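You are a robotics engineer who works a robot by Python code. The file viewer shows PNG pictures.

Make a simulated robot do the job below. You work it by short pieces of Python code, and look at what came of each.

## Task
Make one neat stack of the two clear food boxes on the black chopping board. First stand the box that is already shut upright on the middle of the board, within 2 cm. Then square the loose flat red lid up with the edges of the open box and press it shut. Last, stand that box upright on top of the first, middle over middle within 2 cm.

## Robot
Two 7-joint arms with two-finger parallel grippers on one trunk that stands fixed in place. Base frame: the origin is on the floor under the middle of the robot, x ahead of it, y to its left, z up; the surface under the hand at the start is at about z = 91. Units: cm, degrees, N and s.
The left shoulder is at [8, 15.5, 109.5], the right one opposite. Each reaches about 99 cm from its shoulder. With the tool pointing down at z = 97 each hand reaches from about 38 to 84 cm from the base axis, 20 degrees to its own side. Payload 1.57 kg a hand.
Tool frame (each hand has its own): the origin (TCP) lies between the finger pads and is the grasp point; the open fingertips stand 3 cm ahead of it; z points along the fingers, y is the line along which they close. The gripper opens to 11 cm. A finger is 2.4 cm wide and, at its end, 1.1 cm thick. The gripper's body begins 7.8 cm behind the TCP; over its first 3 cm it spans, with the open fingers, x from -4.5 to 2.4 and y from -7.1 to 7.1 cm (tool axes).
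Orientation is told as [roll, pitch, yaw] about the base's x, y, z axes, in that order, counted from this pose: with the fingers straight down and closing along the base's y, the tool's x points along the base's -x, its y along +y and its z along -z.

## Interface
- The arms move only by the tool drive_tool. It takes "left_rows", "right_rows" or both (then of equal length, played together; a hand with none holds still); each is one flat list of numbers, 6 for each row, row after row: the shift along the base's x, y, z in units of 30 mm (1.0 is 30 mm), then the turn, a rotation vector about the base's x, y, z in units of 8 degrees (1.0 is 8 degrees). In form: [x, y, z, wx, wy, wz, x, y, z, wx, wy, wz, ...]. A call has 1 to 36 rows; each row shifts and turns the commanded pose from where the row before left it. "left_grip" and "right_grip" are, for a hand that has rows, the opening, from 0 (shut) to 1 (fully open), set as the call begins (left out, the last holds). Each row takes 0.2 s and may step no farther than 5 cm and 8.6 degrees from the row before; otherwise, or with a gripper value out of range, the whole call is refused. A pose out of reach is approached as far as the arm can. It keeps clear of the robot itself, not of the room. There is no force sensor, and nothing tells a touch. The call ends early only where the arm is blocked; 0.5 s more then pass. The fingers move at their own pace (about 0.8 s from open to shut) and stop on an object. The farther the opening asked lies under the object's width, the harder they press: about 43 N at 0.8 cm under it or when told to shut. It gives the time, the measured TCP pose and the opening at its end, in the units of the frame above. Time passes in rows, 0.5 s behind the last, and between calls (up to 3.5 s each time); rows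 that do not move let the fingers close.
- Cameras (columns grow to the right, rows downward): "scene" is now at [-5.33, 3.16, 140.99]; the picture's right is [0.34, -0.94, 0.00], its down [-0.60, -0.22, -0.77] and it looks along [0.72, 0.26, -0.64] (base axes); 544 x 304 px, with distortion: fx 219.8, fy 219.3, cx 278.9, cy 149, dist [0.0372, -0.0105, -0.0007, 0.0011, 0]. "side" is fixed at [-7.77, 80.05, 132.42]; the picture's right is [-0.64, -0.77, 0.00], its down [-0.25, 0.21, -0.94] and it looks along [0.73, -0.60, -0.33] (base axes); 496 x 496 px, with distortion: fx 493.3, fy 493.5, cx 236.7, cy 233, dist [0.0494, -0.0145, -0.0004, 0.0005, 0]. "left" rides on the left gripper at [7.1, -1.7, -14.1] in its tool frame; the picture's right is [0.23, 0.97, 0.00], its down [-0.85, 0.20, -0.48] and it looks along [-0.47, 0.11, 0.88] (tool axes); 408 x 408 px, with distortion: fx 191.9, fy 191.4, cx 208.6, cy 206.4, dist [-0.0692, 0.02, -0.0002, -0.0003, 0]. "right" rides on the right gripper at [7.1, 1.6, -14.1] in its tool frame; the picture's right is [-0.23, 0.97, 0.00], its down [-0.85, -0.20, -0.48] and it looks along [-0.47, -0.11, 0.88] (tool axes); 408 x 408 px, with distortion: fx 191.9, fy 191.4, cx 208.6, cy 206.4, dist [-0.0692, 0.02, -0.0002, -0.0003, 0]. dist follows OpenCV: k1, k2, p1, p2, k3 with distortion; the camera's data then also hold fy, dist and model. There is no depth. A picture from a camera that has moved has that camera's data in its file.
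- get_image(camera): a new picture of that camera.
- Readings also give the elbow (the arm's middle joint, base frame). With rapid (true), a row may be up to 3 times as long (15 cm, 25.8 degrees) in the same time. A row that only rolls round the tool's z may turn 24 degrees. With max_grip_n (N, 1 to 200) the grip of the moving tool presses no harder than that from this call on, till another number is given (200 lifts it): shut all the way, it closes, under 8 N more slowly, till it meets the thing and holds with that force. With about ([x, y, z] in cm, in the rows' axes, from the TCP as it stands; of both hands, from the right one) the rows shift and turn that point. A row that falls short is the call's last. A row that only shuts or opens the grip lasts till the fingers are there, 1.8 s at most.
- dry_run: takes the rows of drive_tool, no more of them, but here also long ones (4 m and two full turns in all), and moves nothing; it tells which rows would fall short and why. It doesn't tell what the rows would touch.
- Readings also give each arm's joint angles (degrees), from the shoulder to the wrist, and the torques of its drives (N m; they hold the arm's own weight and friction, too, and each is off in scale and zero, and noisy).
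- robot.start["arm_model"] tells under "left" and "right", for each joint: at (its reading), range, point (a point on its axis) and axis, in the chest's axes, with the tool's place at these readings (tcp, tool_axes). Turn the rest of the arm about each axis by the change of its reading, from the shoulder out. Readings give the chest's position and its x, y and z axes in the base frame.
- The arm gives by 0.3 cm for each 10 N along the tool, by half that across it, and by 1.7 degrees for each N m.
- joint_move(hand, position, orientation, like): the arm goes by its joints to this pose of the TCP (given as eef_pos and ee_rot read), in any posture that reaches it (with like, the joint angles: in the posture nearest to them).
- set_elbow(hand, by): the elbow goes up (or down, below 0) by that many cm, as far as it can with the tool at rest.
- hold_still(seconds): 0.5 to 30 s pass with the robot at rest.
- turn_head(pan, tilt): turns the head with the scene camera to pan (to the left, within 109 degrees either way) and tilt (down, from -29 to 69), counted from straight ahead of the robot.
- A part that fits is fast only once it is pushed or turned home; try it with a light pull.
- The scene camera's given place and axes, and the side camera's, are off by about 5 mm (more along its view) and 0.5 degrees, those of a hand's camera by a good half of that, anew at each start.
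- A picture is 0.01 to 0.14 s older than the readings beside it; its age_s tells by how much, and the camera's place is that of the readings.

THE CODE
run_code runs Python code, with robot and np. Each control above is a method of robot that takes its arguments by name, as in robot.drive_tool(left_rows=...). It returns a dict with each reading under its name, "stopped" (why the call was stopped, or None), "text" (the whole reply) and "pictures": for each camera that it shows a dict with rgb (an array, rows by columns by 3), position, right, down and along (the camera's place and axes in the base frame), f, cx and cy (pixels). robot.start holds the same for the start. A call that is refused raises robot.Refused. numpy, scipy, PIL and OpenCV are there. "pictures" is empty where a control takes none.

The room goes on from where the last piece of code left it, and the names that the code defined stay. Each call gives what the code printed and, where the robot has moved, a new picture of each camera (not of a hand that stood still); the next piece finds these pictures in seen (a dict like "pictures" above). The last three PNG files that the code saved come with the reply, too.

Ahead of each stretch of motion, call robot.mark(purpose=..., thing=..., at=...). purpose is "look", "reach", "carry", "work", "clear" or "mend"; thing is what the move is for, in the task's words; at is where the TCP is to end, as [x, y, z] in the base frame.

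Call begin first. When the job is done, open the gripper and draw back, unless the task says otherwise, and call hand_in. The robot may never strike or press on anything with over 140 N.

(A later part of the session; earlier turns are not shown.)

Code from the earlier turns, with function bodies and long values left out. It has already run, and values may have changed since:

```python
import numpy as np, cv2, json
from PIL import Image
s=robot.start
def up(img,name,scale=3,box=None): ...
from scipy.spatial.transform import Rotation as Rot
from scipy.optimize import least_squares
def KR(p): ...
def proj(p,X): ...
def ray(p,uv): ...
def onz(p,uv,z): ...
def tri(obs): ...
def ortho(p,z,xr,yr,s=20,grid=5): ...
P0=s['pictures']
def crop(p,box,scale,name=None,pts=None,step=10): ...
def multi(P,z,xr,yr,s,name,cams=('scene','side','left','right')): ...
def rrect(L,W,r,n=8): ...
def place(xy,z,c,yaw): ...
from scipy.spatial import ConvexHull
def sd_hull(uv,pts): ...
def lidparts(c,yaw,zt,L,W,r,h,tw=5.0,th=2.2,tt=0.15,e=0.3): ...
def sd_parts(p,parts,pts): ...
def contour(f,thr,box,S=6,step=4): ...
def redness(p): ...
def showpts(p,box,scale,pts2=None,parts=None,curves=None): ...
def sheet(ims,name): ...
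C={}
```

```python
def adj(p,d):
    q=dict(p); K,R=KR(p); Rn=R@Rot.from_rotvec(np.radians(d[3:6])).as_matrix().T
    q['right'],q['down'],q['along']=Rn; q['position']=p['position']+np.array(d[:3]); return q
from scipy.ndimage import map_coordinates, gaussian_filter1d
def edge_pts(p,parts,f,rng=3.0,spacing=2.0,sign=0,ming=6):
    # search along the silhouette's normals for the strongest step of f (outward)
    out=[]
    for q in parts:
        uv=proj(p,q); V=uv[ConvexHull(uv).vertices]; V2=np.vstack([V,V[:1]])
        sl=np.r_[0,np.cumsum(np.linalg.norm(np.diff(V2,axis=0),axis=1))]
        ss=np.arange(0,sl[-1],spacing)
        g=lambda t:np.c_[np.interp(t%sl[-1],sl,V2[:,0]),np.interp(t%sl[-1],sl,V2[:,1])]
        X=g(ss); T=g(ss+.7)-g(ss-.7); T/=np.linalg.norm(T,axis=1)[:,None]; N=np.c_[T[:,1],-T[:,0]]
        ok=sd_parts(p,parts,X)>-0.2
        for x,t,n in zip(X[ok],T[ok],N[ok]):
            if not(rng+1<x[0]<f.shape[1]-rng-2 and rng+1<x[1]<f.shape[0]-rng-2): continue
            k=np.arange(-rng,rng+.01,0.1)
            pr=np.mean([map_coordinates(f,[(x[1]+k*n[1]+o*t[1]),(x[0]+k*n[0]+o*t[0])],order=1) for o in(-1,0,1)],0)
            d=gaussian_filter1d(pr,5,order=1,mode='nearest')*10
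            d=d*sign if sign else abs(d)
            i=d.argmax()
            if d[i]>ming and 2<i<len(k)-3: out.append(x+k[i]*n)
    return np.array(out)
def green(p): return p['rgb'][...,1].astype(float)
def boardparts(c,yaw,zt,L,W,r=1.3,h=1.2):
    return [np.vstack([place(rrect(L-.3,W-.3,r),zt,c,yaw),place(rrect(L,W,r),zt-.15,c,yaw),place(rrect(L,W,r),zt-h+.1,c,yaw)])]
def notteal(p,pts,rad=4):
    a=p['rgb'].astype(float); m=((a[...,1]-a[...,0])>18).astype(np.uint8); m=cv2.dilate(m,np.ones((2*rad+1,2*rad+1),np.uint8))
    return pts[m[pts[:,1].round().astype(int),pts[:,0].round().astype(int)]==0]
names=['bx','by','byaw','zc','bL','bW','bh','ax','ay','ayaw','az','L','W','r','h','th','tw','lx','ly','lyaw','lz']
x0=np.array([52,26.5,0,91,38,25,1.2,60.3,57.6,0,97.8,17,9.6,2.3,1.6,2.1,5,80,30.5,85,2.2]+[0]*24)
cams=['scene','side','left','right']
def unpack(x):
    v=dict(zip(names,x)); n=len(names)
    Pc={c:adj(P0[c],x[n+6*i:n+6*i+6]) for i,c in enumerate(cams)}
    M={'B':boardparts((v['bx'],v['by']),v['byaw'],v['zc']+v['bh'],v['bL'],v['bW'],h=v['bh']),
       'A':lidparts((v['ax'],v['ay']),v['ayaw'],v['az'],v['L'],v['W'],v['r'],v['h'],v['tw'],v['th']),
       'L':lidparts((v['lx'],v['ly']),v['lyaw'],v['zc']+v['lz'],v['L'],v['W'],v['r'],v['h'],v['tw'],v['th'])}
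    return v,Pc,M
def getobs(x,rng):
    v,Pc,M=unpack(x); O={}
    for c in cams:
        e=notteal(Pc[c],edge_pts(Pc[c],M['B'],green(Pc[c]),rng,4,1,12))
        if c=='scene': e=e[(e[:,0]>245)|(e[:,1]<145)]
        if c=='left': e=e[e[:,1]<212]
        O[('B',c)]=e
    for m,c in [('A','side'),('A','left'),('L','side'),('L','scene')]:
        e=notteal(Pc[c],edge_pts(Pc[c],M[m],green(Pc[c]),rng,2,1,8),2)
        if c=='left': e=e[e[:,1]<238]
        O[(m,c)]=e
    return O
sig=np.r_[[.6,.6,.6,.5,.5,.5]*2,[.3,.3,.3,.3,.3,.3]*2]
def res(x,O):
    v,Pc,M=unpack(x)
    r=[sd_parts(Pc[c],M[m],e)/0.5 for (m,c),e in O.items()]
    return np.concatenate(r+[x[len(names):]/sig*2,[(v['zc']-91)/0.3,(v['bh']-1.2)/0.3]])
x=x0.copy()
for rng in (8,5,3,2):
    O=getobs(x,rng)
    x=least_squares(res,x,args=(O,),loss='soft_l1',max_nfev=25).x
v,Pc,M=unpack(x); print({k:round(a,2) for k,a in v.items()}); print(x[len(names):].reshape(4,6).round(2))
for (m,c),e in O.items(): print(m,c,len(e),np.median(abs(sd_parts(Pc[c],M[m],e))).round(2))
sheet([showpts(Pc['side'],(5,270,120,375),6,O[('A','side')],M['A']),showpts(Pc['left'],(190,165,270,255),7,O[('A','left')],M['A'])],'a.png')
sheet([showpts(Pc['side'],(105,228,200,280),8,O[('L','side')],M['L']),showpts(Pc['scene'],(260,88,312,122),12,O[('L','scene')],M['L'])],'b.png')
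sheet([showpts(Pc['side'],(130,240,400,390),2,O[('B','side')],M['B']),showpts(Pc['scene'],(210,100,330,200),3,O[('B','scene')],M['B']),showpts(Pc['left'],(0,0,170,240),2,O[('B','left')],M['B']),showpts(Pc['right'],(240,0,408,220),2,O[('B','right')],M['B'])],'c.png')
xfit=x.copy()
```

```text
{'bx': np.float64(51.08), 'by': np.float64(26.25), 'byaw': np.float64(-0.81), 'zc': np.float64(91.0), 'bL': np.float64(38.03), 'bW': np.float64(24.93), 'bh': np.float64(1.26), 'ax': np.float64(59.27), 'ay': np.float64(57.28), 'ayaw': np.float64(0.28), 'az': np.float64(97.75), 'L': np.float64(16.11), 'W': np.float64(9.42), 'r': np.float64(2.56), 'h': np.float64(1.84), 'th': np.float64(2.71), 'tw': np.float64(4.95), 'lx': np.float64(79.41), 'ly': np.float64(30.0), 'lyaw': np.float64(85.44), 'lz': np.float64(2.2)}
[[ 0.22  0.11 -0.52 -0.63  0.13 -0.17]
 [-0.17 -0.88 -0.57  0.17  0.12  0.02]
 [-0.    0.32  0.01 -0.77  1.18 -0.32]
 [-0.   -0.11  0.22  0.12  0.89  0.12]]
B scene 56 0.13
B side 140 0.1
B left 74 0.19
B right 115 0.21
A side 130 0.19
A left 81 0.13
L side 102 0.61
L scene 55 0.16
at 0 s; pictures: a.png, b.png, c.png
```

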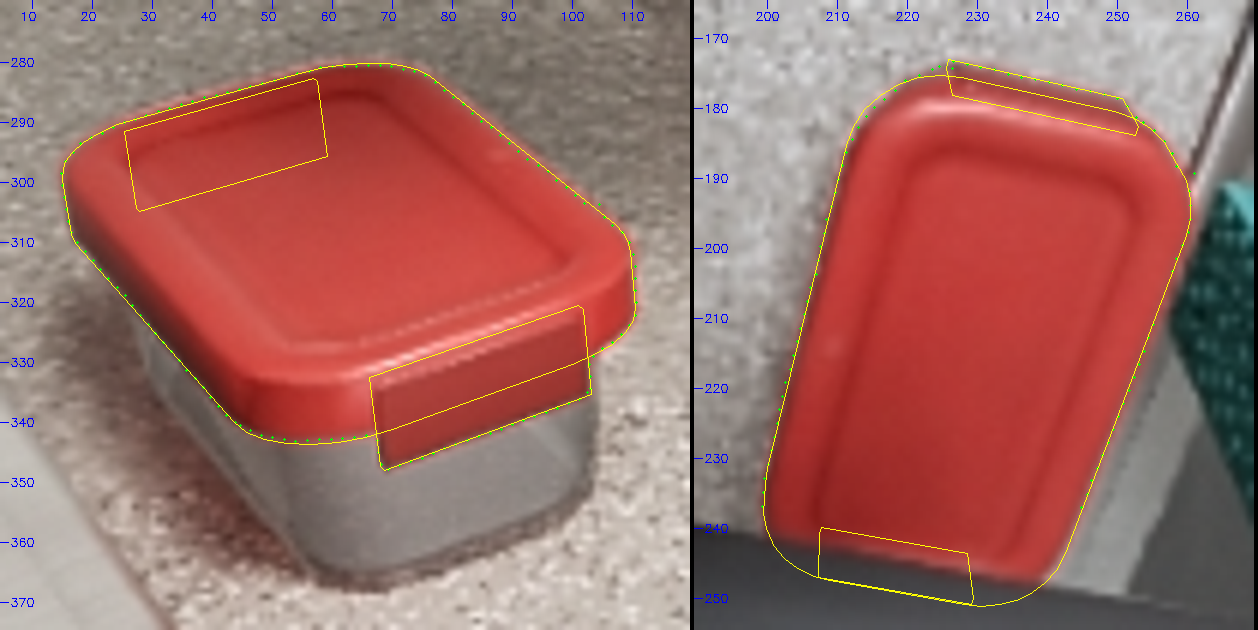

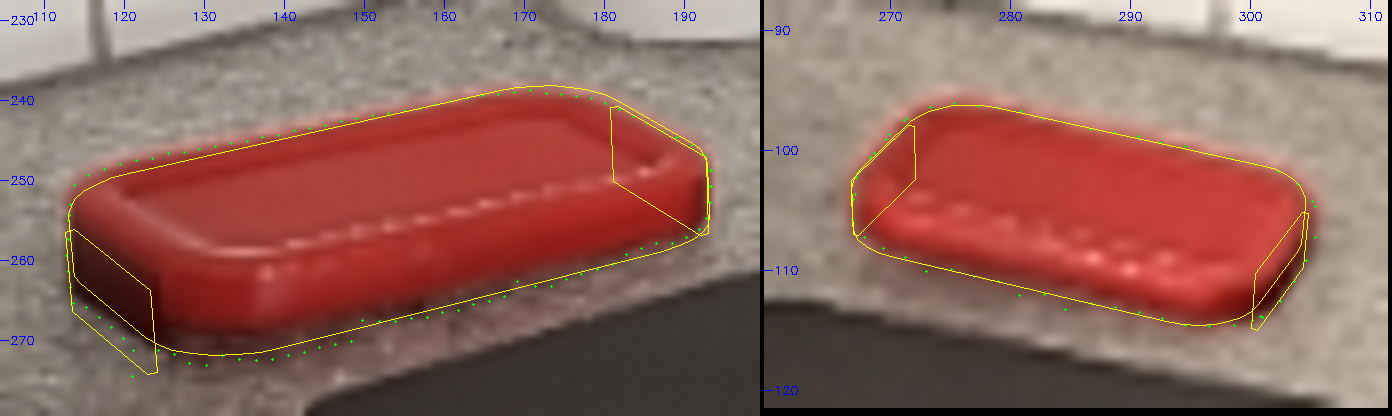

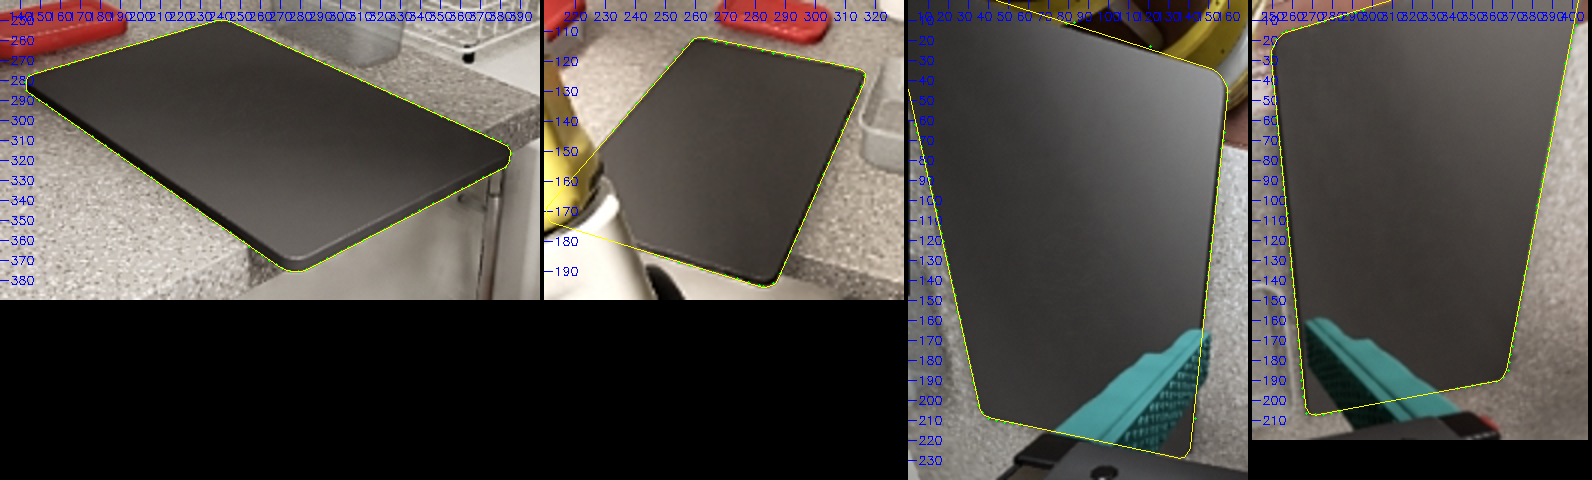

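```python
R0=np.diag([-1.,1,-1])
def Rtool(rpy): return Rot.from_euler('xyz',rpy,degrees=True).as_matrix()@R0
def finger(pos,rpy,w,sg,z0=0.5,z1=3.0,hw=1.2,t=1.1):
    q=np.array([[x,sg*(w/2+y),z] for x in(-hw,hw) for y in (0,t) for z in (z0,z1)])
    return np.array(pos)+q@Rtool(rpy).T
FL=[finger(s['left_eef_pos'],s['left_ee_rot'],11,g) for g in(1,-1)]
FR=[finger(s['right_eef_pos'],s['right_ee_rot'],11,g) for g in(1,-1)]
sheet([showpts(P0['left'],(110,150,170,210),10,None,FL),showpts(P0['left'],(245,175,305,235),10,None,FL)],'a.png')
sheet([showpts(P0['right'],(115,175,175,235),10,None,FR),showpts(P0['right'],(250,145,310,205),10,None,FR)],'b.png')
sheet([showpts(P0['side'],(65,150,200,235),6,None,FL),showpts(P0['side'],(315,90,395,150),8,None,FR)],'c.png')
```

```text
at 0 s; pictures: a.png, b.png, c.png
```

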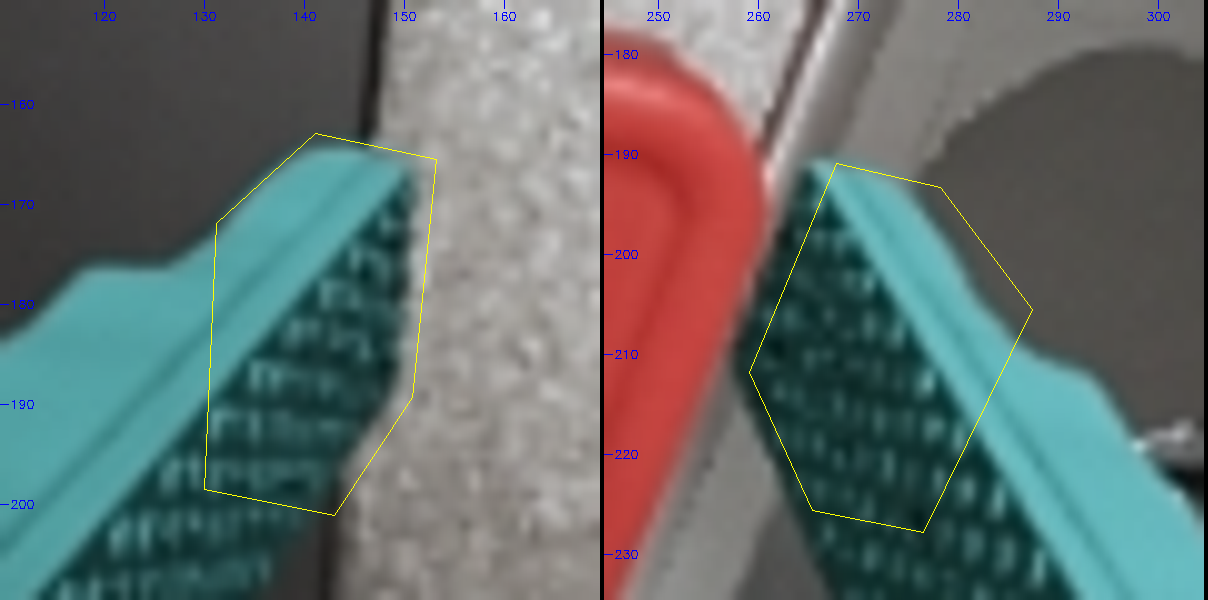

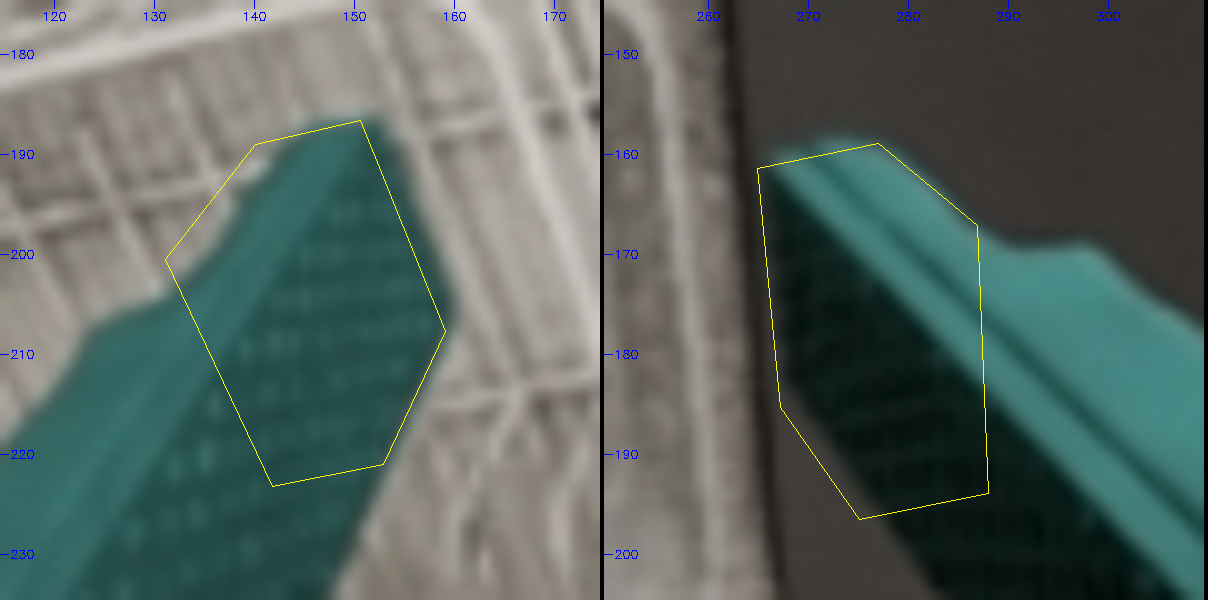

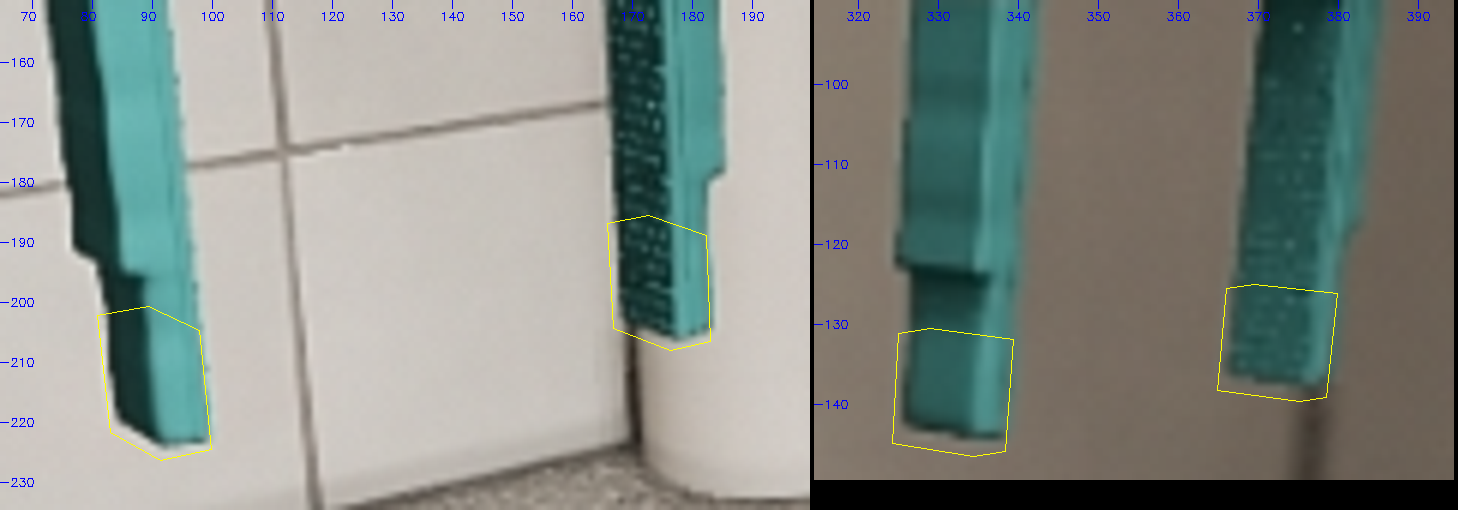

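```python
def tipc(hand,sx,sy,st=None,w=11,hw=1.1):
    st=st or s
    return np.array(st[hand+'_eef_pos'])+Rtool(st[hand+'_ee_rot'])@np.array([sx*hw,sy*w/2,3.0])
TP=[('left',tipc('left',1,-1),(151.0,166.2)),('left',tipc('left',-1,-1),(149.0,187.5)),('left',tipc('left',1,1),(265.0,190.3)),('left',tipc('left',-1,1),(257.7,210.5)),
    ('right',tipc('right',1,-1),(152.8,186.2)),('right',tipc('right',-1,-1),(160.3,205.5)),('right',tipc('right',1,1),(265.8,160.3)),('right',tipc('right',-1,1),(267.3,182.7)),
    ('side',tipc('left',1,1),(99.3,223.0)),('side',tipc('left',1,-1),(177.3,206.3)),('side',tipc('left',-1,-1),(168.3,203.0)),
    ('side',tipc('right',1,-1),(375.8,137.5)),('side',tipc('right',-1,-1),(366.2,136.0)),('side',tipc('right',1,1),(338.3,144))]
def getobs2(x,rng):
    O=getobs(x,rng)
    e=C['L_side']; O[('L','side')]=np.vstack([e[~((e[:,0]<127)&(e[:,1]>254))][::3],[[113.3,258],[113.3,263],[118,267],[123.5,270.5]]])
    e=C['L_scene']; O[('L','scene')]=e[~((e[:,0]>296)&(e[:,1]>107))][::3]
    return O
def res2(x,O):
    v,Pc,M=unpack(x)
    r=[sd_parts(Pc[c],M[m],e)/1.0 for (m,c),e in O.items()]
    r+=[(proj(Pc[c],X)[0]-uv)/0.6 for c,X,uv in TP]
    return np.concatenate(r+[x[len(names):]/sig,[(v['zc']-91)/0.4,(v['bh']-1.2)/0.3]])
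x=xfit.copy(); x[names.index('lz')]=2.7
for rng in (3,2):
    O=getobs2(x,rng)
    x=least_squares(res2,x,args=(O,),loss='soft_l1',max_nfev=25).x
v,Pc,M=unpack(x); print({k:float(round(a,2)) for k,a in v.items()}); print(x[len(names):].reshape(4,6).round(2))
for (m,c),e in O.items(): print(m,c,len(e),np.median(abs(sd_parts(Pc[c],M[m],e))).round(2))
print([(c,(proj(Pc[c],X)[0]-uv).round(1).tolist()) for c,X,uv in TP])
sheet([showpts(Pc['side'],(105,228,200,280),8,O[('L','side')],M['L']),showpts(Pc['scene'],(260,88,312,122),12,O[('L','scene')],M['L'])],'b.png')
xfit=x.copy(); V0=v; PC0=Pc
multi(Pc,97.2,(45,80),(-5,20),20,'c.png',('side','scene','right'))
multi(Pc,v['zc'],(25,100),(-5,70),10,'a.png')
```

```text
{'bx': 51.98, 'by': 26.4, 'byaw': -0.97, 'zc': 91.17, 'bL': 38.26, 'bW': 25.05, 'bh': 1.24, 'ax': 59.97, 'ay': 57.68, 'ayaw': 0.09, 'az': 97.99, 'L': 16.28, 'W': 9.53, 'r': 2.7, 'h': 1.65, 'th': 2.57, 'tw': 4.98, 'lx': 81.04, 'ly': 29.84, 'lyaw': 82.05, 'lz': 2.09}
[[ 0.62  0.32 -0.44 -0.25 -0.   -0.69]
 [ 0.62 -0.24 -0.16  0.12  0.19 -0.14]
 [ 0.04  0.43  0.31 -0.57  0.3  -0.06]
 [ 0.14 -0.24  0.28  0.48  0.27 -0.29]]
B scene 56 0.16
B side 140 0.18
B left 74 0.31
B right 114 0.24
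A side 130 0.14
A left 80 0.13
L side 82 0.16
L scene 38 0.21
[('left', [0.2, -0.7]), ('left', [0.1, -0.5]), ('left', [-0.8, 0.5]), ('left', [-1.1, -0.7]), ('right', [-0.2, 0.0]), ('right', [0.0, -0.0]), ('right', [-0.3, 0.2]), ('right', [0.3, -0.4]), ('side', [-1.0, -0.3]), ('side', [-1.8, -0.2]), ('side', [-1.6, -0.4]), ('side', [-0.3, -0.1]), ('side', [-0.2, 0.1]), ('side', [0.3, -0.5])]
at 0 s; pictures: b.png, c.png, a.png
```

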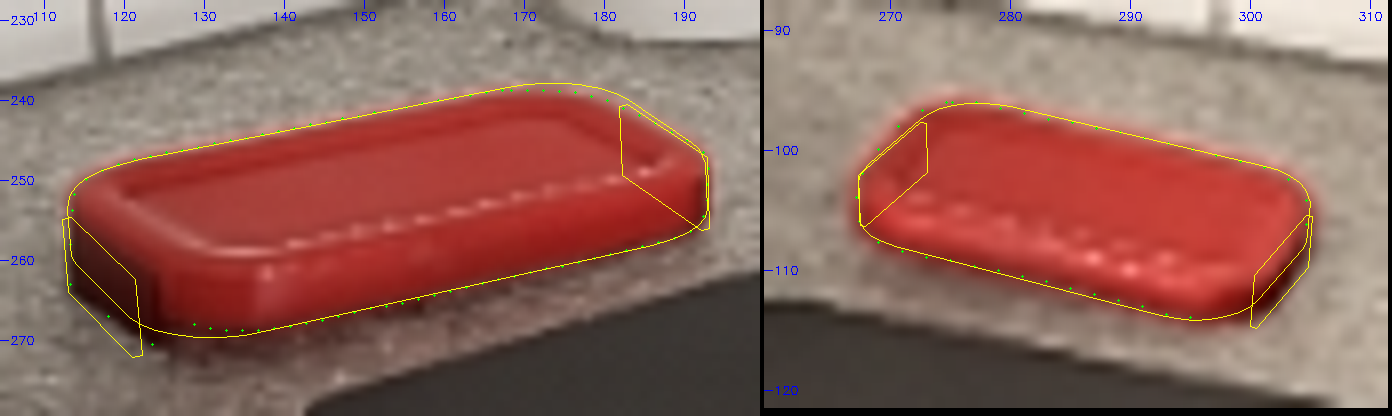

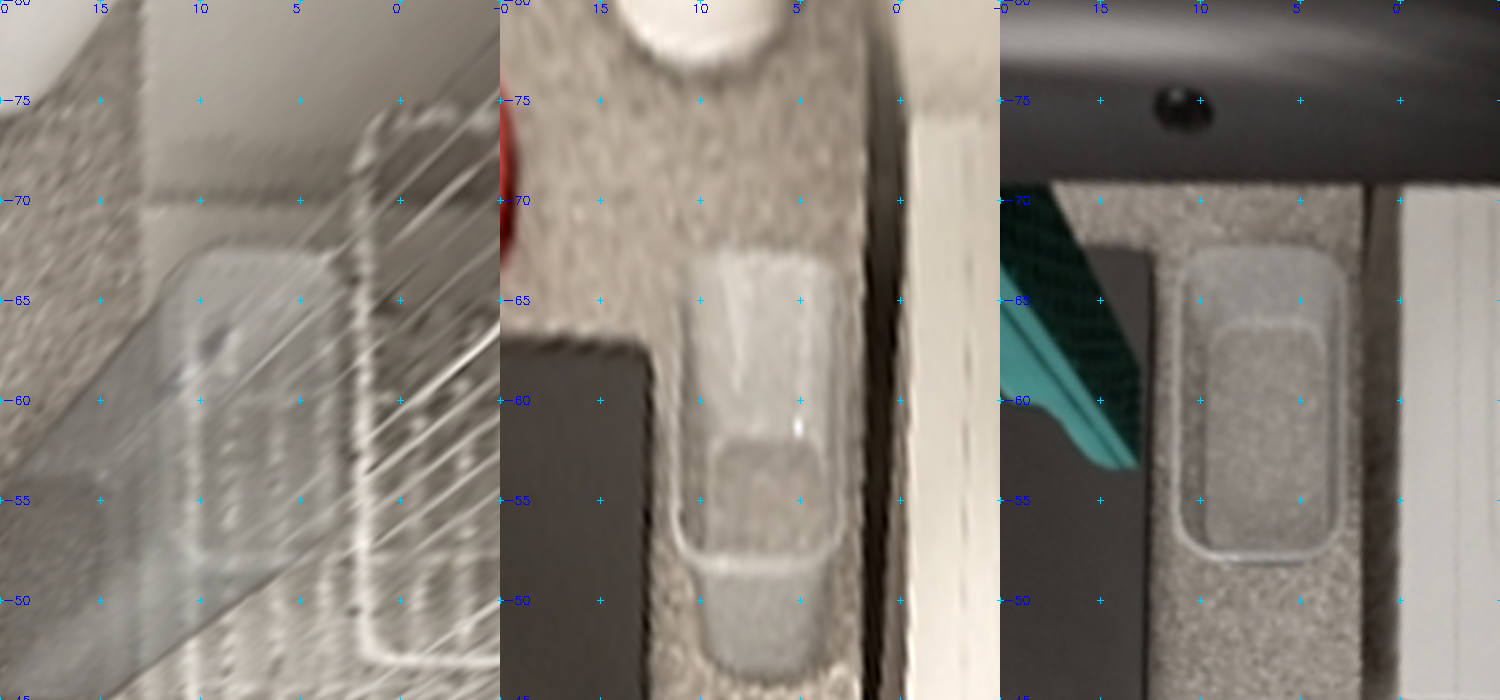

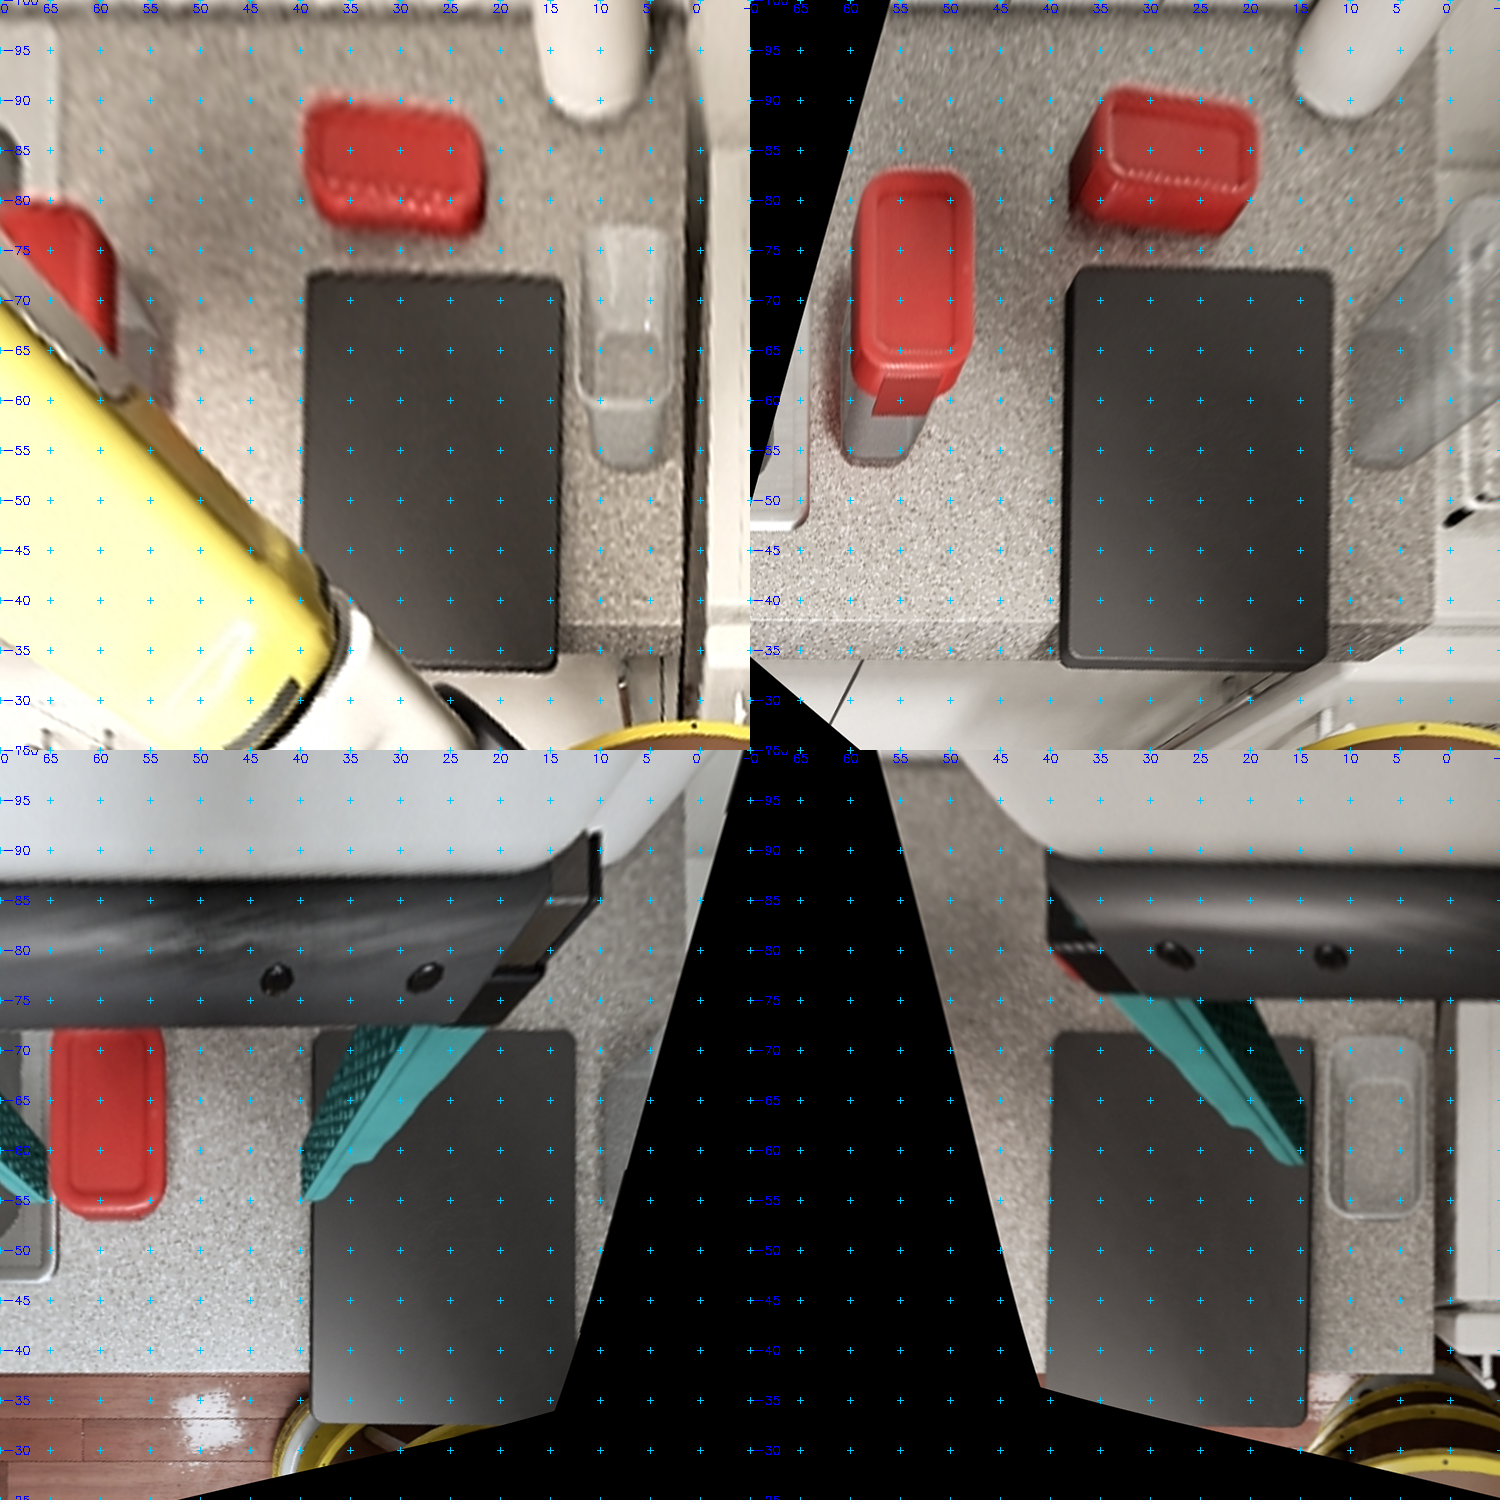

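```python
def RM(rpy): return Rot.from_euler('xyz',rpy,degrees=True)
cmd={'left':(np.array(s['left_eef_pos']),RM(s['left_ee_rot'])),'right':(np.array(s['right_eef_pos']),RM(s['right_ee_rot']))}
def rows_from(poses,start):
    p,R=start; rows=[]
    for q,Q in poses:
        rows+=list((q-p)/3.0)+list(np.degrees((Q*R.inv()).as_rotvec())/8.0); p,R=q,Q
    return [float(a) for a in rows]
def dry(hand,wps,start=None):
    r=robot.dry_run(**{hand+'_rows':rows_from([(np.array(p,float),RM(o)) for p,o in wps],start or cmd[hand])})
    return r['text']
for w in [[((60,57.7,99),(0,0,0)),((52,26.4,100),(0,0,0)),((52,26.4,110),(0,0,0)),((59.7,7,99),(0,0,0))],
          [((70,30,108),(0,0,40)),((79,30,101),(0,0,83)),((81,29.9,94.6),(0,0,83))],
          [((70,30,108),(0,0,40)),((79,30,94.6),(0,0,83)),((80,29.9,94.6),(0,0,83)),((81,29.9,94.6),(0,0,83)),((82,29.9,94.6),(0,0,83)),((83,29.9,94.6),(0,0,83))],
          [((70,30,108),(0,0,-40)),((79,30,101),(0,0,-97)),((81,29.9,94.6),(0,0,-97))]]:
    print(dry('left',w)); print('--')
```

```text
every row is in reach
--
left hand would fall short: row 3 (row 3: the arm is stretched; short by 2.2 cm and 0.0 degrees; no clear posture reaches the last pose from here; it does with the tool turned by [-2.0, -15.0, 0.0] degrees about the base axes)
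--
left hand would fall short: row 4, 5, 6 (row 4: the arm is stretched; short by 0.6 cm and 0.0 degrees; no clear posture reaches the last pose from here; it does with the tool turned by [-4.0, -30.0, 0.0] degrees about the base axes)
--
every row is in reach
--
at 0 s; pictures: scene, side
```

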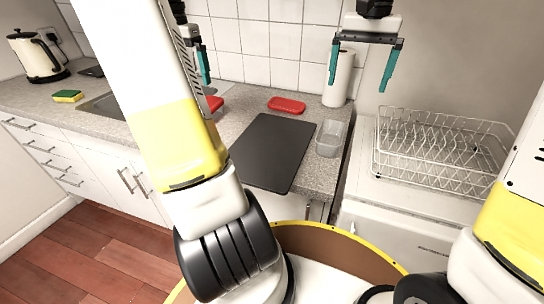

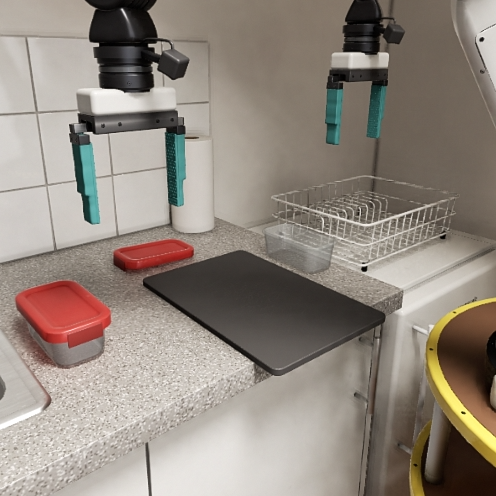

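```python
AM=s['arm_model']; chest=np.array(s['chest position']); CA=np.array(s['chest axes'])
def fk(hand,q,full=False):
    m=AM[hand]; R=np.eye(3); t=np.zeros(3); pts=[]
    for a,pt,q0,qq in zip(m['axis'],m['point'],m['at'],q):
        a=np.array(a)/np.linalg.norm(a); pt=np.array(pt)
        pts.append(R@pt+t)
        Rj=Rot.from_rotvec(a*np.radians(qq-q0)).as_matrix()
        t=R@(pt-Rj@pt)+t; R=R@Rj
    p=R@np.array(m['tcp'])+t; T=R@np.array(m['tool_axes']).T
    p=chest+CA.T@p; T=CA.T@T
    if full: return p,T,[chest+CA.T@a for a in pts]
    return p,T
print(fk('left',AM['left']['at']))
for q4 in (2,5,8,10,15,20,25,30,40):
    q=list(AM['left']['at']); q[3]=q4
    p,T,pts=fk('left',q,True); print(q4,np.linalg.norm(pts[5]-pts[1]).round(2))
print(pts[1], np.linalg.norm(pts[5]-p))
for tgt in [(81,29.9,94.6),(80,29.9,94.6),(79,30,101)]:
    print(tgt,np.linalg.norm(np.array(tgt)+[0,0,24.3]-pts[1]))
for yaw in (83,-97):
  for xx in (80,80.5,81,81.5,82):
    w=[((52,26.4,108),(0,0,0)),((70,30,104),(0,0,yaw/2)),((76,30,100),(0,0,yaw)),((xx-1,29.9,97),(0,0,yaw)),((xx,29.9,94.6),(0,0,yaw))]
    print(yaw,xx,dry('left',w))
```

```text
(array([ 47.690208,  50.853837, 116.583713]), array([[-1.00001272e+00, -7.96080000e-04,  1.79944000e-03],
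       [-8.05060000e-04,  1.00000138e+00,  3.01840000e-04],
       [-1.79956000e-03,  3.01120000e-04, -1.00001442e+00]]))
2 74.12
5 74.26
8 74.35
10 74.39
15 74.37
20 74.21
25 73.92
30 73.48
40 72.19
[  7.893988  15.559935 109.473922] 24.30037861634205
(81, 29.9, 94.6) 75.09312485980627
(80, 29.9, 94.6) 74.11993913388254
(79, 30, 101) 74.26335007667278
83 80 every row is in reach
83 80.5 every row is in reach
83 81 left hand would fall short: row 5 (row 5: the arm is stretched; short by 0.9 cm and 0.0 degrees; no clear posture reaches the last pose from here; it does with the tool turned by [-2.0, -15.0, 0.0] degrees about the base axes)
83 81.5 left hand would fall short: row 4, 5 (row 4: the arm is stretched; short by 0.3 cm and 0.0 degrees; no clear posture reaches the last pose from here; it does with the tool turned by [-4.0, -30.0, 0.0] degrees about the base axes)
83 82 left hand would fall short: row 4, 5 (row 4: the arm is stretched; short by 1.0 cm and 0.0 degrees; no clear posture reaches the last pose from here; it does with the tool turned by [-4.0, -30.0, 0.0] degrees about the base axes)
-97 80 every row is in reach
-97 80.5 every row is in reach
-97 81 left hand would fall short: row 5 (row 5: the arm is stretched; short by 1.0 cm and 0.0 degrees; no clear posture reaches the last pose from here; it does with the tool turned by [9.0, -12.0, 0.0] degrees about the base axes)
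-97 81.5 left hand would fall short: row 4, 5 (row 4: the arm is stretched; short by 0.3 cm and 0.0 degrees; no clear posture reaches the last pose from here; it does with the tool turned by [19.0, -24.0, 0.0] degrees about the base axes)
-97 82 left hand would fall short: row 4, 5 (row 4: the arm is stretched; short by 1.0 cm and 0.0 degrees; no clear posture reaches the last pose from here; it does with the tool turned by [19.0, -24.0, 0.0] degrees about the base axes)
at 0 s; pictures: scene, side
```

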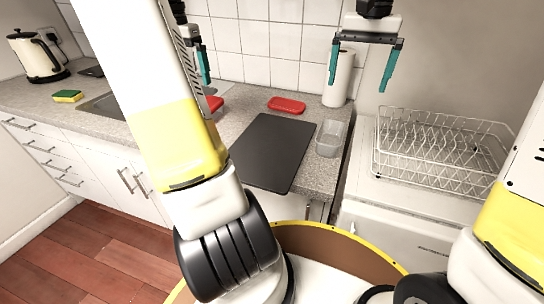

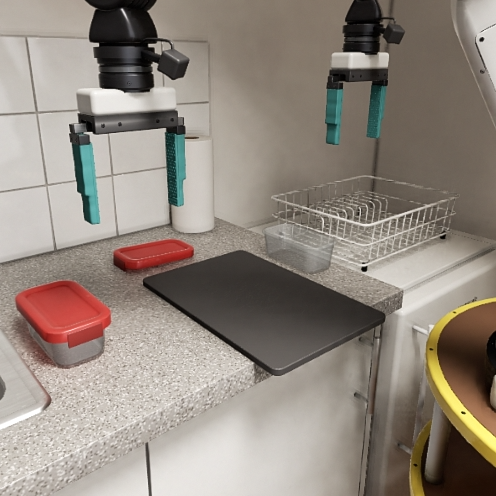

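```python
from scipy.spatial.transform import Slerp
def smooth_path(start,wps,vmax=4.0,wmax=7.0,round_=4.0,n=None):
    """poses along rounded corners, eased at both ends; vmax cm/row, wmax deg/row"""
    P=[start[0]]+[np.array(p,float) for p,_ in wps]; Q=[start[1]]+[o if isinstance(o,Rot) else RM(o) for _,o in wps]
    seg=[max(np.linalg.norm(P[i+1]-P[i]),np.degrees((Q[i+1]*Q[i].inv()).magnitude())*vmax/wmax,1e-6) for i in range(len(P)-1)]
    S=np.r_[0,np.cumsum(seg)]; sl=Slerp(S,Rot.concatenate(Q)); P=np.array(P)
    lin=lambda t:np.array([np.interp(t,S,P[:,k]) for k in range(3)])
    def at(t):
        for i in range(1,len(S)-1):
            r=min(round_,seg[i-1]/2,seg[i]/2)
            if abs(t-S[i])<r:
                u=(t-S[i]+r)/(2*r)
                p=(1-u)**2*lin(S[i]-r)+2*u*(1-u)*P[i]+u*u*lin(S[i]+r)
                q=Rot.concatenate([sl(S[i]-r),Q[i],sl(S[i]+r)]).mean([(1-u)**2+1e-9,2*u*(1-u)+1e-9,u*u+1e-9])
                return p,q
        return lin(t),sl(min(max(t,0),S[-1]))
    if n is None: n=max(2,int(np.ceil(S[-1]/vmax+2.2)))
    k=np.arange(n)+.5; w=np.minimum(1,np.minimum(k/2.0,(n-k)/2.4)); T=np.cumsum(w)/w.sum()*S[-1]
    return [at(min(t,S[-1])) for t in T]
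log=[]
def report(r):
    for h in('left','right'):
        print(h,r[h+'_eef_pos'],r[h+'_ee_rot'],'w',r[h+'_width'],'| cmd',cmd[h][0].round(2),cmd[h][1].as_euler('xyz',degrees=True).round(1))
    print('t',r['time'],'stopped',r['stopped'],'q',r['left_joint angles'],'tau',r['left_joint torques'],'elbow',r['left_elbow'])
def go(wps,grip=None,right=None,pre=0,post=0,check=True,kw=None,**k):
    global last
    poses=smooth_path(cmd['left'],wps,**k) if wps else []
    poses=[cmd['left']]*pre+poses; poses+= [poses[-1] if poses else cmd['left']]*post
    a={'left_rows':rows_from(poses,cmd['left'])}
    if right:
        rp=smooth_path(cmd['right'],right,n=len(poses)); a['right_rows']=rows_from(rp,cmd['right'])
    if check and wps:
        t=robot.dry_run(**a)['text']
        if 'every row is in reach' not in t: print('NOT RUN:',t); return None
    if grip is not None: a['left_grip']=grip
    a.update(kw or {})
    r=robot.drive_tool(**a)
    cmd['left']=poses[-1]
    if right: cmd['right']=rp[-1]
    last=r; log.append(r); report(r)
    if r['stopped']: print(r['text'])
    return r
robot.mark(purpose='reach',thing='the box that is already shut',at=[60.0,57.7,97.4])
r=go([((57,56,111),(0,0,0)),((60.0,57.6,104.5),(0,0,0))],vmax=3.5)
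print(r['pictures'].keys())
```

```text
left [59.75, 57.6, 104.55] [0.3, 0.1, 0.1] w 11.0 | cmd [ 60.   57.6 104.5] [0. 0. 0.]
right [51.14, 2.61, 120.68] [-0.1, 0.1, -0.1] w 10.99 | cmd [ 51.16   2.66 120.64] [-0.1  0.1 -0.1]
t 2.7 stopped None q [42.3, 42.1, 12.1, 55.8, -16.3, 77.7, -30.8] tau [-3.76, -24.97, 1.96, -7.71, 0.07, -0.26, -0.08] elbow [30.38, 38.53, 132.53]
dict_keys([])
at 3 s; pictures: scene, left, side
```

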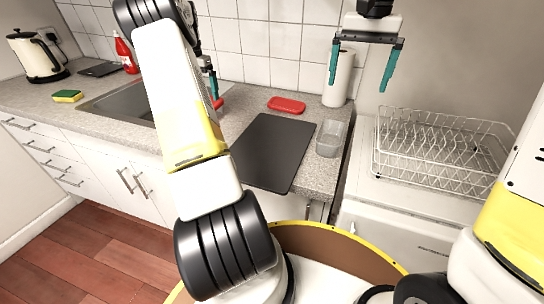

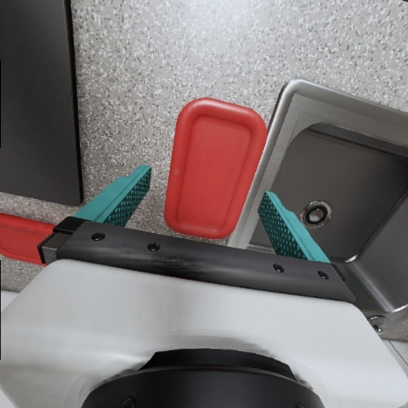

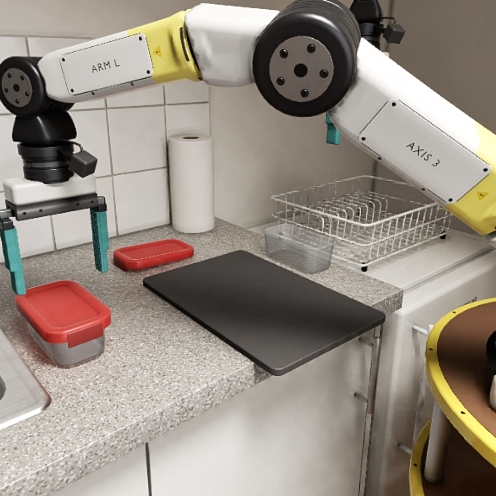

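```python
P1={c:seen[c] for c in seen}; S1=last
print(P1.keys(), P1['left']['position'], P1['left']['age_s'])
def adjc(p,d):
    q=dict(p); K,R=KR(p); Rn=Rot.from_rotvec(np.radians(d[3:6])).as_matrix().T@R
    q['right'],q['down'],q['along']=Rn; q['position']=p['position']+R.T@np.array(d[:3]); return q
class BA:
    def __init__(b): b.val={}; b.pri={}; b.edges=[]; b.pts=[]; b.models={}
    def add(b,n,v,sg=None):
        v=np.atleast_1d(np.array(v,float)); b.val[n]=v.copy()
        if sg is not None: b.pri[n]=(v.copy(),np.zeros_like(v)+sg)
    def cam(b,pic,val=None):
        val=val or b.val; p,c,tag=pic
        q=adjc(p,val['c_'+c])
        if tag: q=adjc(q,val[tag])
        return q
    def pic(b,p,c,tag=None):
        if tag and tag not in b.val: b.add(tag,np.zeros(6),[.04]*3+[.08]*3)
        return (p,c,tag)
    def resid(b,val,free=None):
        r=[]
        for pic,m,e,w in b.edges: r.append(sd_parts(b.cam(pic,val),b.models[m](val),e)/w)
        for pic,X,uv,w in b.pts: r.append((proj(b.cam(pic,val),X(val) if callable(X) else X)[0]-uv)/w)
        for n,(m,sg) in b.pri.items(): r.append((val[n]-m)/sg)
        return np.concatenate(r)
    def solve(b,free=None,nfev=15):
        free=free or list(b.val)
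        def un(x):
            val=dict(b.val);i=0
            for n in free: k=len(b.val[n]); val[n]=x[i:i+k]; i+=k
            return val
        o=least_squares(lambda x:b.resid(un(x)),np.concatenate([b.val[n] for n in free]),loss='soft_l1',max_nfev=nfev,diff_step=None)
        b.val=un(o.x); cov=np.linalg.pinv(o.jac.T@o.jac); b.sd=un(np.sqrt(np.diag(cov))); b.free=free
    def show(b,ns=None):
        for n in ns or b.free: print(n,b.val[n].round(2),'+-',b.sd[n].round(2) if n in b.free else '')
    def errs(b):
        for pic,m,e,w in b.edges: print(pic[1],pic[2],m,len(e),np.median(abs(sd_parts(b.cam(pic),b.models[m](b.val),e))).round(2),end=' | ')
        print(); print([(pic[1],(proj(b.cam(pic),X(b.val) if callable(X) else X)[0]-uv).round(1).tolist()) for pic,X,uv,w in b.pts])
b=BA()
for c in cams: b.add('c_'+c,np.zeros(6),[.5,.5,.8,.5,.5,.5] if c in('scene','side') else [.3,.3,.4,.3,.3,.3])
b.add('zc',91,0.4); b.add('board',[52,26.4,-.5,38.2,25,1.24],[9,9,9,9,9,.3]); b.add('lid',[16.28,9.53,2.6,1.65,5,2.57],[1,1,1,1,1,1])
b.add('A',[60,57.7,0,98]); b.add('Lp',[81,29.9,83,2.3])
b.models['B']=lambda v:boardparts(v['board'][:2],v['board'][2],v['zc'][0]+v['board'][5],v['board'][3],v['board'][4],h=v['board'][5])
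b.models['A']=lambda v:lidparts(v['A'][:2],v['A'][2],v['A'][3],*v['lid'])
b.models['L']=lambda v:lidparts(v['Lp'][:2],v['Lp'][2],v['zc'][0]+v['Lp'][3],*v['lid'])
pics0={c:b.pic(P0[c],c,{'left':'p0l','right':'p0r'}.get(c)) for c in cams}
for (m,c),e in O.items(): b.edges.append((pics0[c],m,e[::2],0.8))
for c,X,uv in TP: b.pts.append(((P0[c],c,None),X,np.array(uv),0.6 if c!='side' else 0.8))
b.solve()
pl=b.pic(P1['left'],'left','p1l')
for rng in (5,2):
    q=b.cam(pl); e=notteal(q,edge_pts(q,b.models['A'](b.val),green(q),rng,4,1,8),2); e=e[e[:,1]<237]
    eb=notteal(q,edge_pts(q,b.models['B'](b.val),green(q),rng,6,1,12),2); eb=eb[eb[:,1]<212]
    if rng==2: b.edges=b.edges[:-2]
    b.edges+= [(pl,'A',e,0.8),(pl,'B',eb,0.8)]
    b.solve(nfev=8)
b.show(); b.errs()
q=b.cam(pl)
sheet([showpts(q,(150,85,285,250),6,e,b.models['A'](b.val)),showpts(q,(0,150,110,280),6,eb,b.models['L'](b.val))],'a.png')
```

```text
dict_keys(['scene', 'right', 'left', 'side']) [ 52.69  55.61 118.53] 0.042
c_scene [-0.1   0.08  0.69  0.04  0.72  0.13] +- [0.41 0.36 0.43 0.25 0.31 0.38]
c_side [-0.02 -0.01  0.27 -0.21 -0.05  0.15] +- [0.24 0.16 0.19 0.12 0.16 0.1 ]
c_left [ 0.41  0.24 -0.15  0.43 -0.57 -0.  ] +- [0.08 0.1  0.09 0.28 0.21 0.15]
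c_right [-0.2   0.23 -0.19  0.15  0.19  0.42] +- [0.08 0.07 0.1  0.2  0.19 0.17]
zc [90.97] +- [0.11]
board [52.17 26.45 -0.88 38.5  25.11  1.3 ] +- [0.11 0.07 0.18 0.13 0.08 0.09]
lid [16.59  9.68  2.77  1.62  5.03  2.57] +- [0.11 0.06 0.07 0.06 0.1  0.07]
A [60.39 57.79 -0.16 97.8 ] +- [0.1  0.07 0.21 0.11]
Lp [81.58 29.87 81.59  2.09] +- [0.39 0.23 1.22 0.18]
p0l [ 0.04  0.16 -0.   -0.06  0.1   0.01] +- [0.06 0.11 0.04 0.11 0.13 0.07]
p0r [-0.    0.01 -0.   -0.    0.01  0.02] +- [0.04 0.04 0.04 0.08 0.08 0.08]
p1l [-0.02 -0.03 -0.02  0.06 -0.13 -0.02] +- [0.04 0.05 0.04 0.11 0.15 0.08]
scene None B 28 0.19 | side None B 70 0.1 | left p0l B 37 0.39 | right p0r B 57 0.36 | side None A 65 0.14 | left p0l A 40 0.14 | side None L 41 0.21 | scene None L 19 0.23 | left p1l A 101 0.14 | left p1l B 21 0.2 | 
[('left', [0.3, -0.3]), ('left', [0.2, -0.0]), ('left', [-0.3, 0.6]), ('left', [-0.6, -0.5]), ('right', [-0.1, -0.0]), ('right', [0.1, -0.1]), ('right', [-0.4, 0.3]), ('right', [0.3, -0.4]), ('side', [0.1, -0.3]), ('side', [-1.2, -0.2]), ('side', [-0.9, -0.4]), ('side', [-0.2, -0.4]), ('side', [0.0, -0.1]), ('side', [0.5, -0.6])]
at 3 s; pictures: a.png
```

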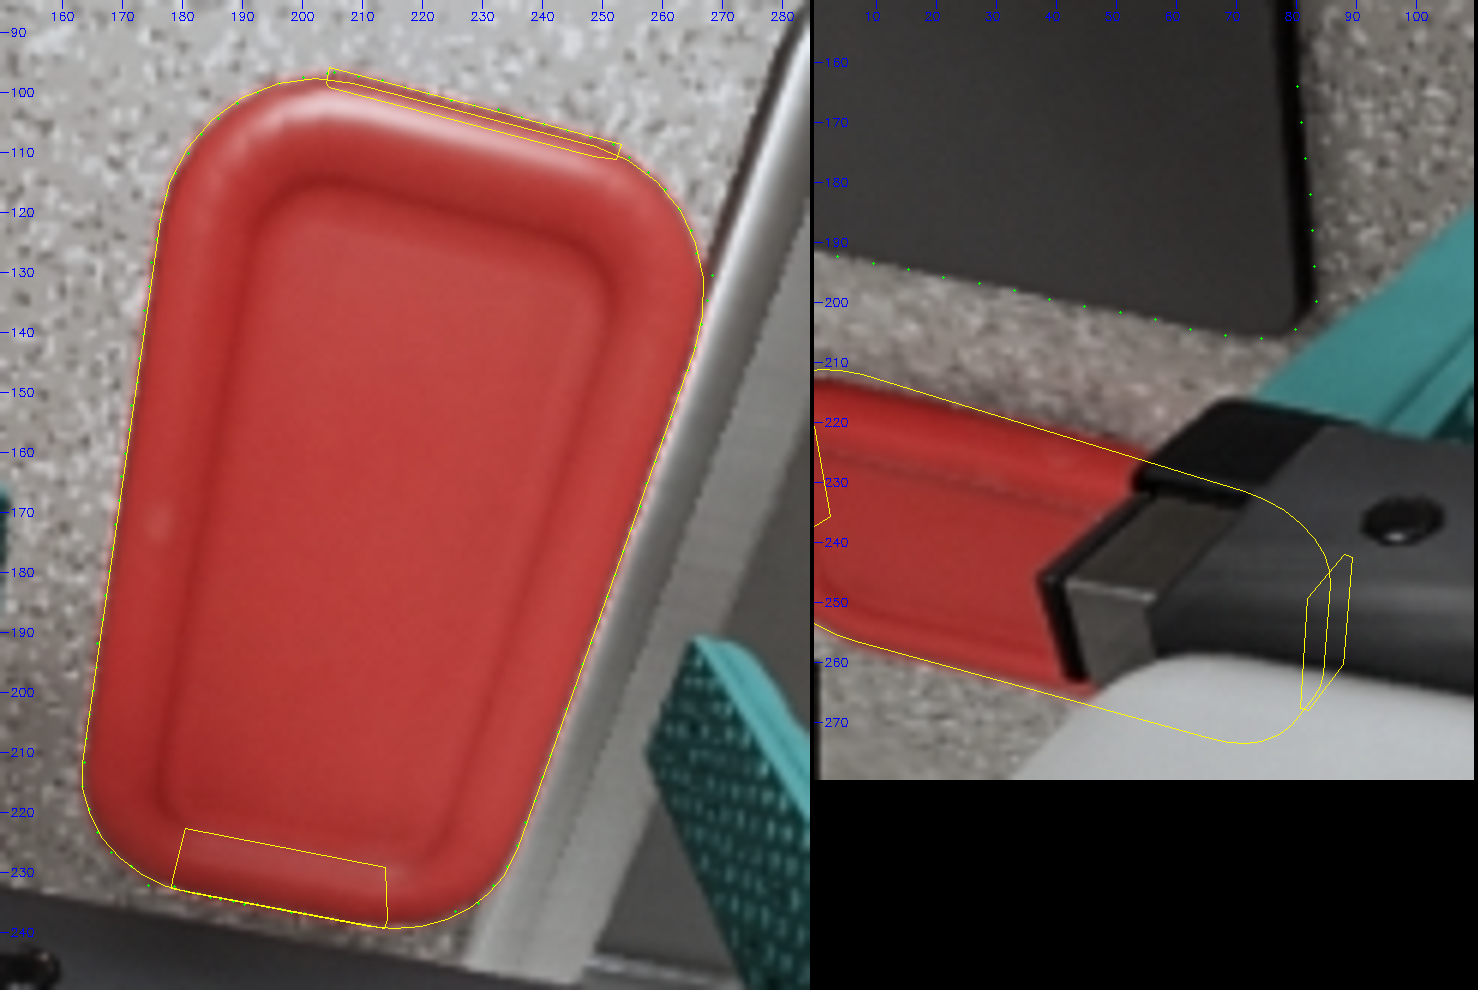

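```python
robot.mark(purpose='reach',thing='the box that is already shut',at=[60.3,57.75,97.3])
r=go([((60.45,57.72,102),(-0.2,0,0)),((60.5,57.72,97.25),(-0.2,0,0))],vmax=2.5)
r=go([],grip=0.0,post=1,kw={'max_grip_n':25})
```

```text
left [60.36, 57.67, 97.41] [0.2, 0.2, 0.1] w 11.0 | cmd [60.5  57.72 97.25] [-0.2  0.   0. ]
right [51.14, 2.62, 120.69] [-0.1, 0.1, -0.1] w 10.99 | cmd [ 51.16   2.66 120.64] [-0.1  0.1 -0.1]
t 4.4 stopped None q [42.7, 46.0, 11.1, 60.4, -16.8, 69.4, -30.0] tau [-3.71, -26.61, 1.44, -7.22, 0.04, -0.4, -0.03] elbow [31.28, 39.47, 130.23]
left [60.32, 57.86, 97.25] [-0.2, 0.1, 0.0] w 9.69 | cmd [60.5  57.72 97.25] [-0.2  0.   0. ]
right [51.14, 2.62, 120.68] [-0.1, 0.1, -0.1] w 10.99 | cmd [ 51.16   2.66 120.64] [-0.1  0.1 -0.1]
t 5.5 stopped None q [43.0, 46.3, 11.3, 59.7, -16.4, 70.0, -30.4] tau [-3.61, -26.41, 1.91, -8.03, 0.03, -0.12, 0.06] elbow [31.22, 39.59, 130.58]
at 6 s; pictures: scene, left, side
```

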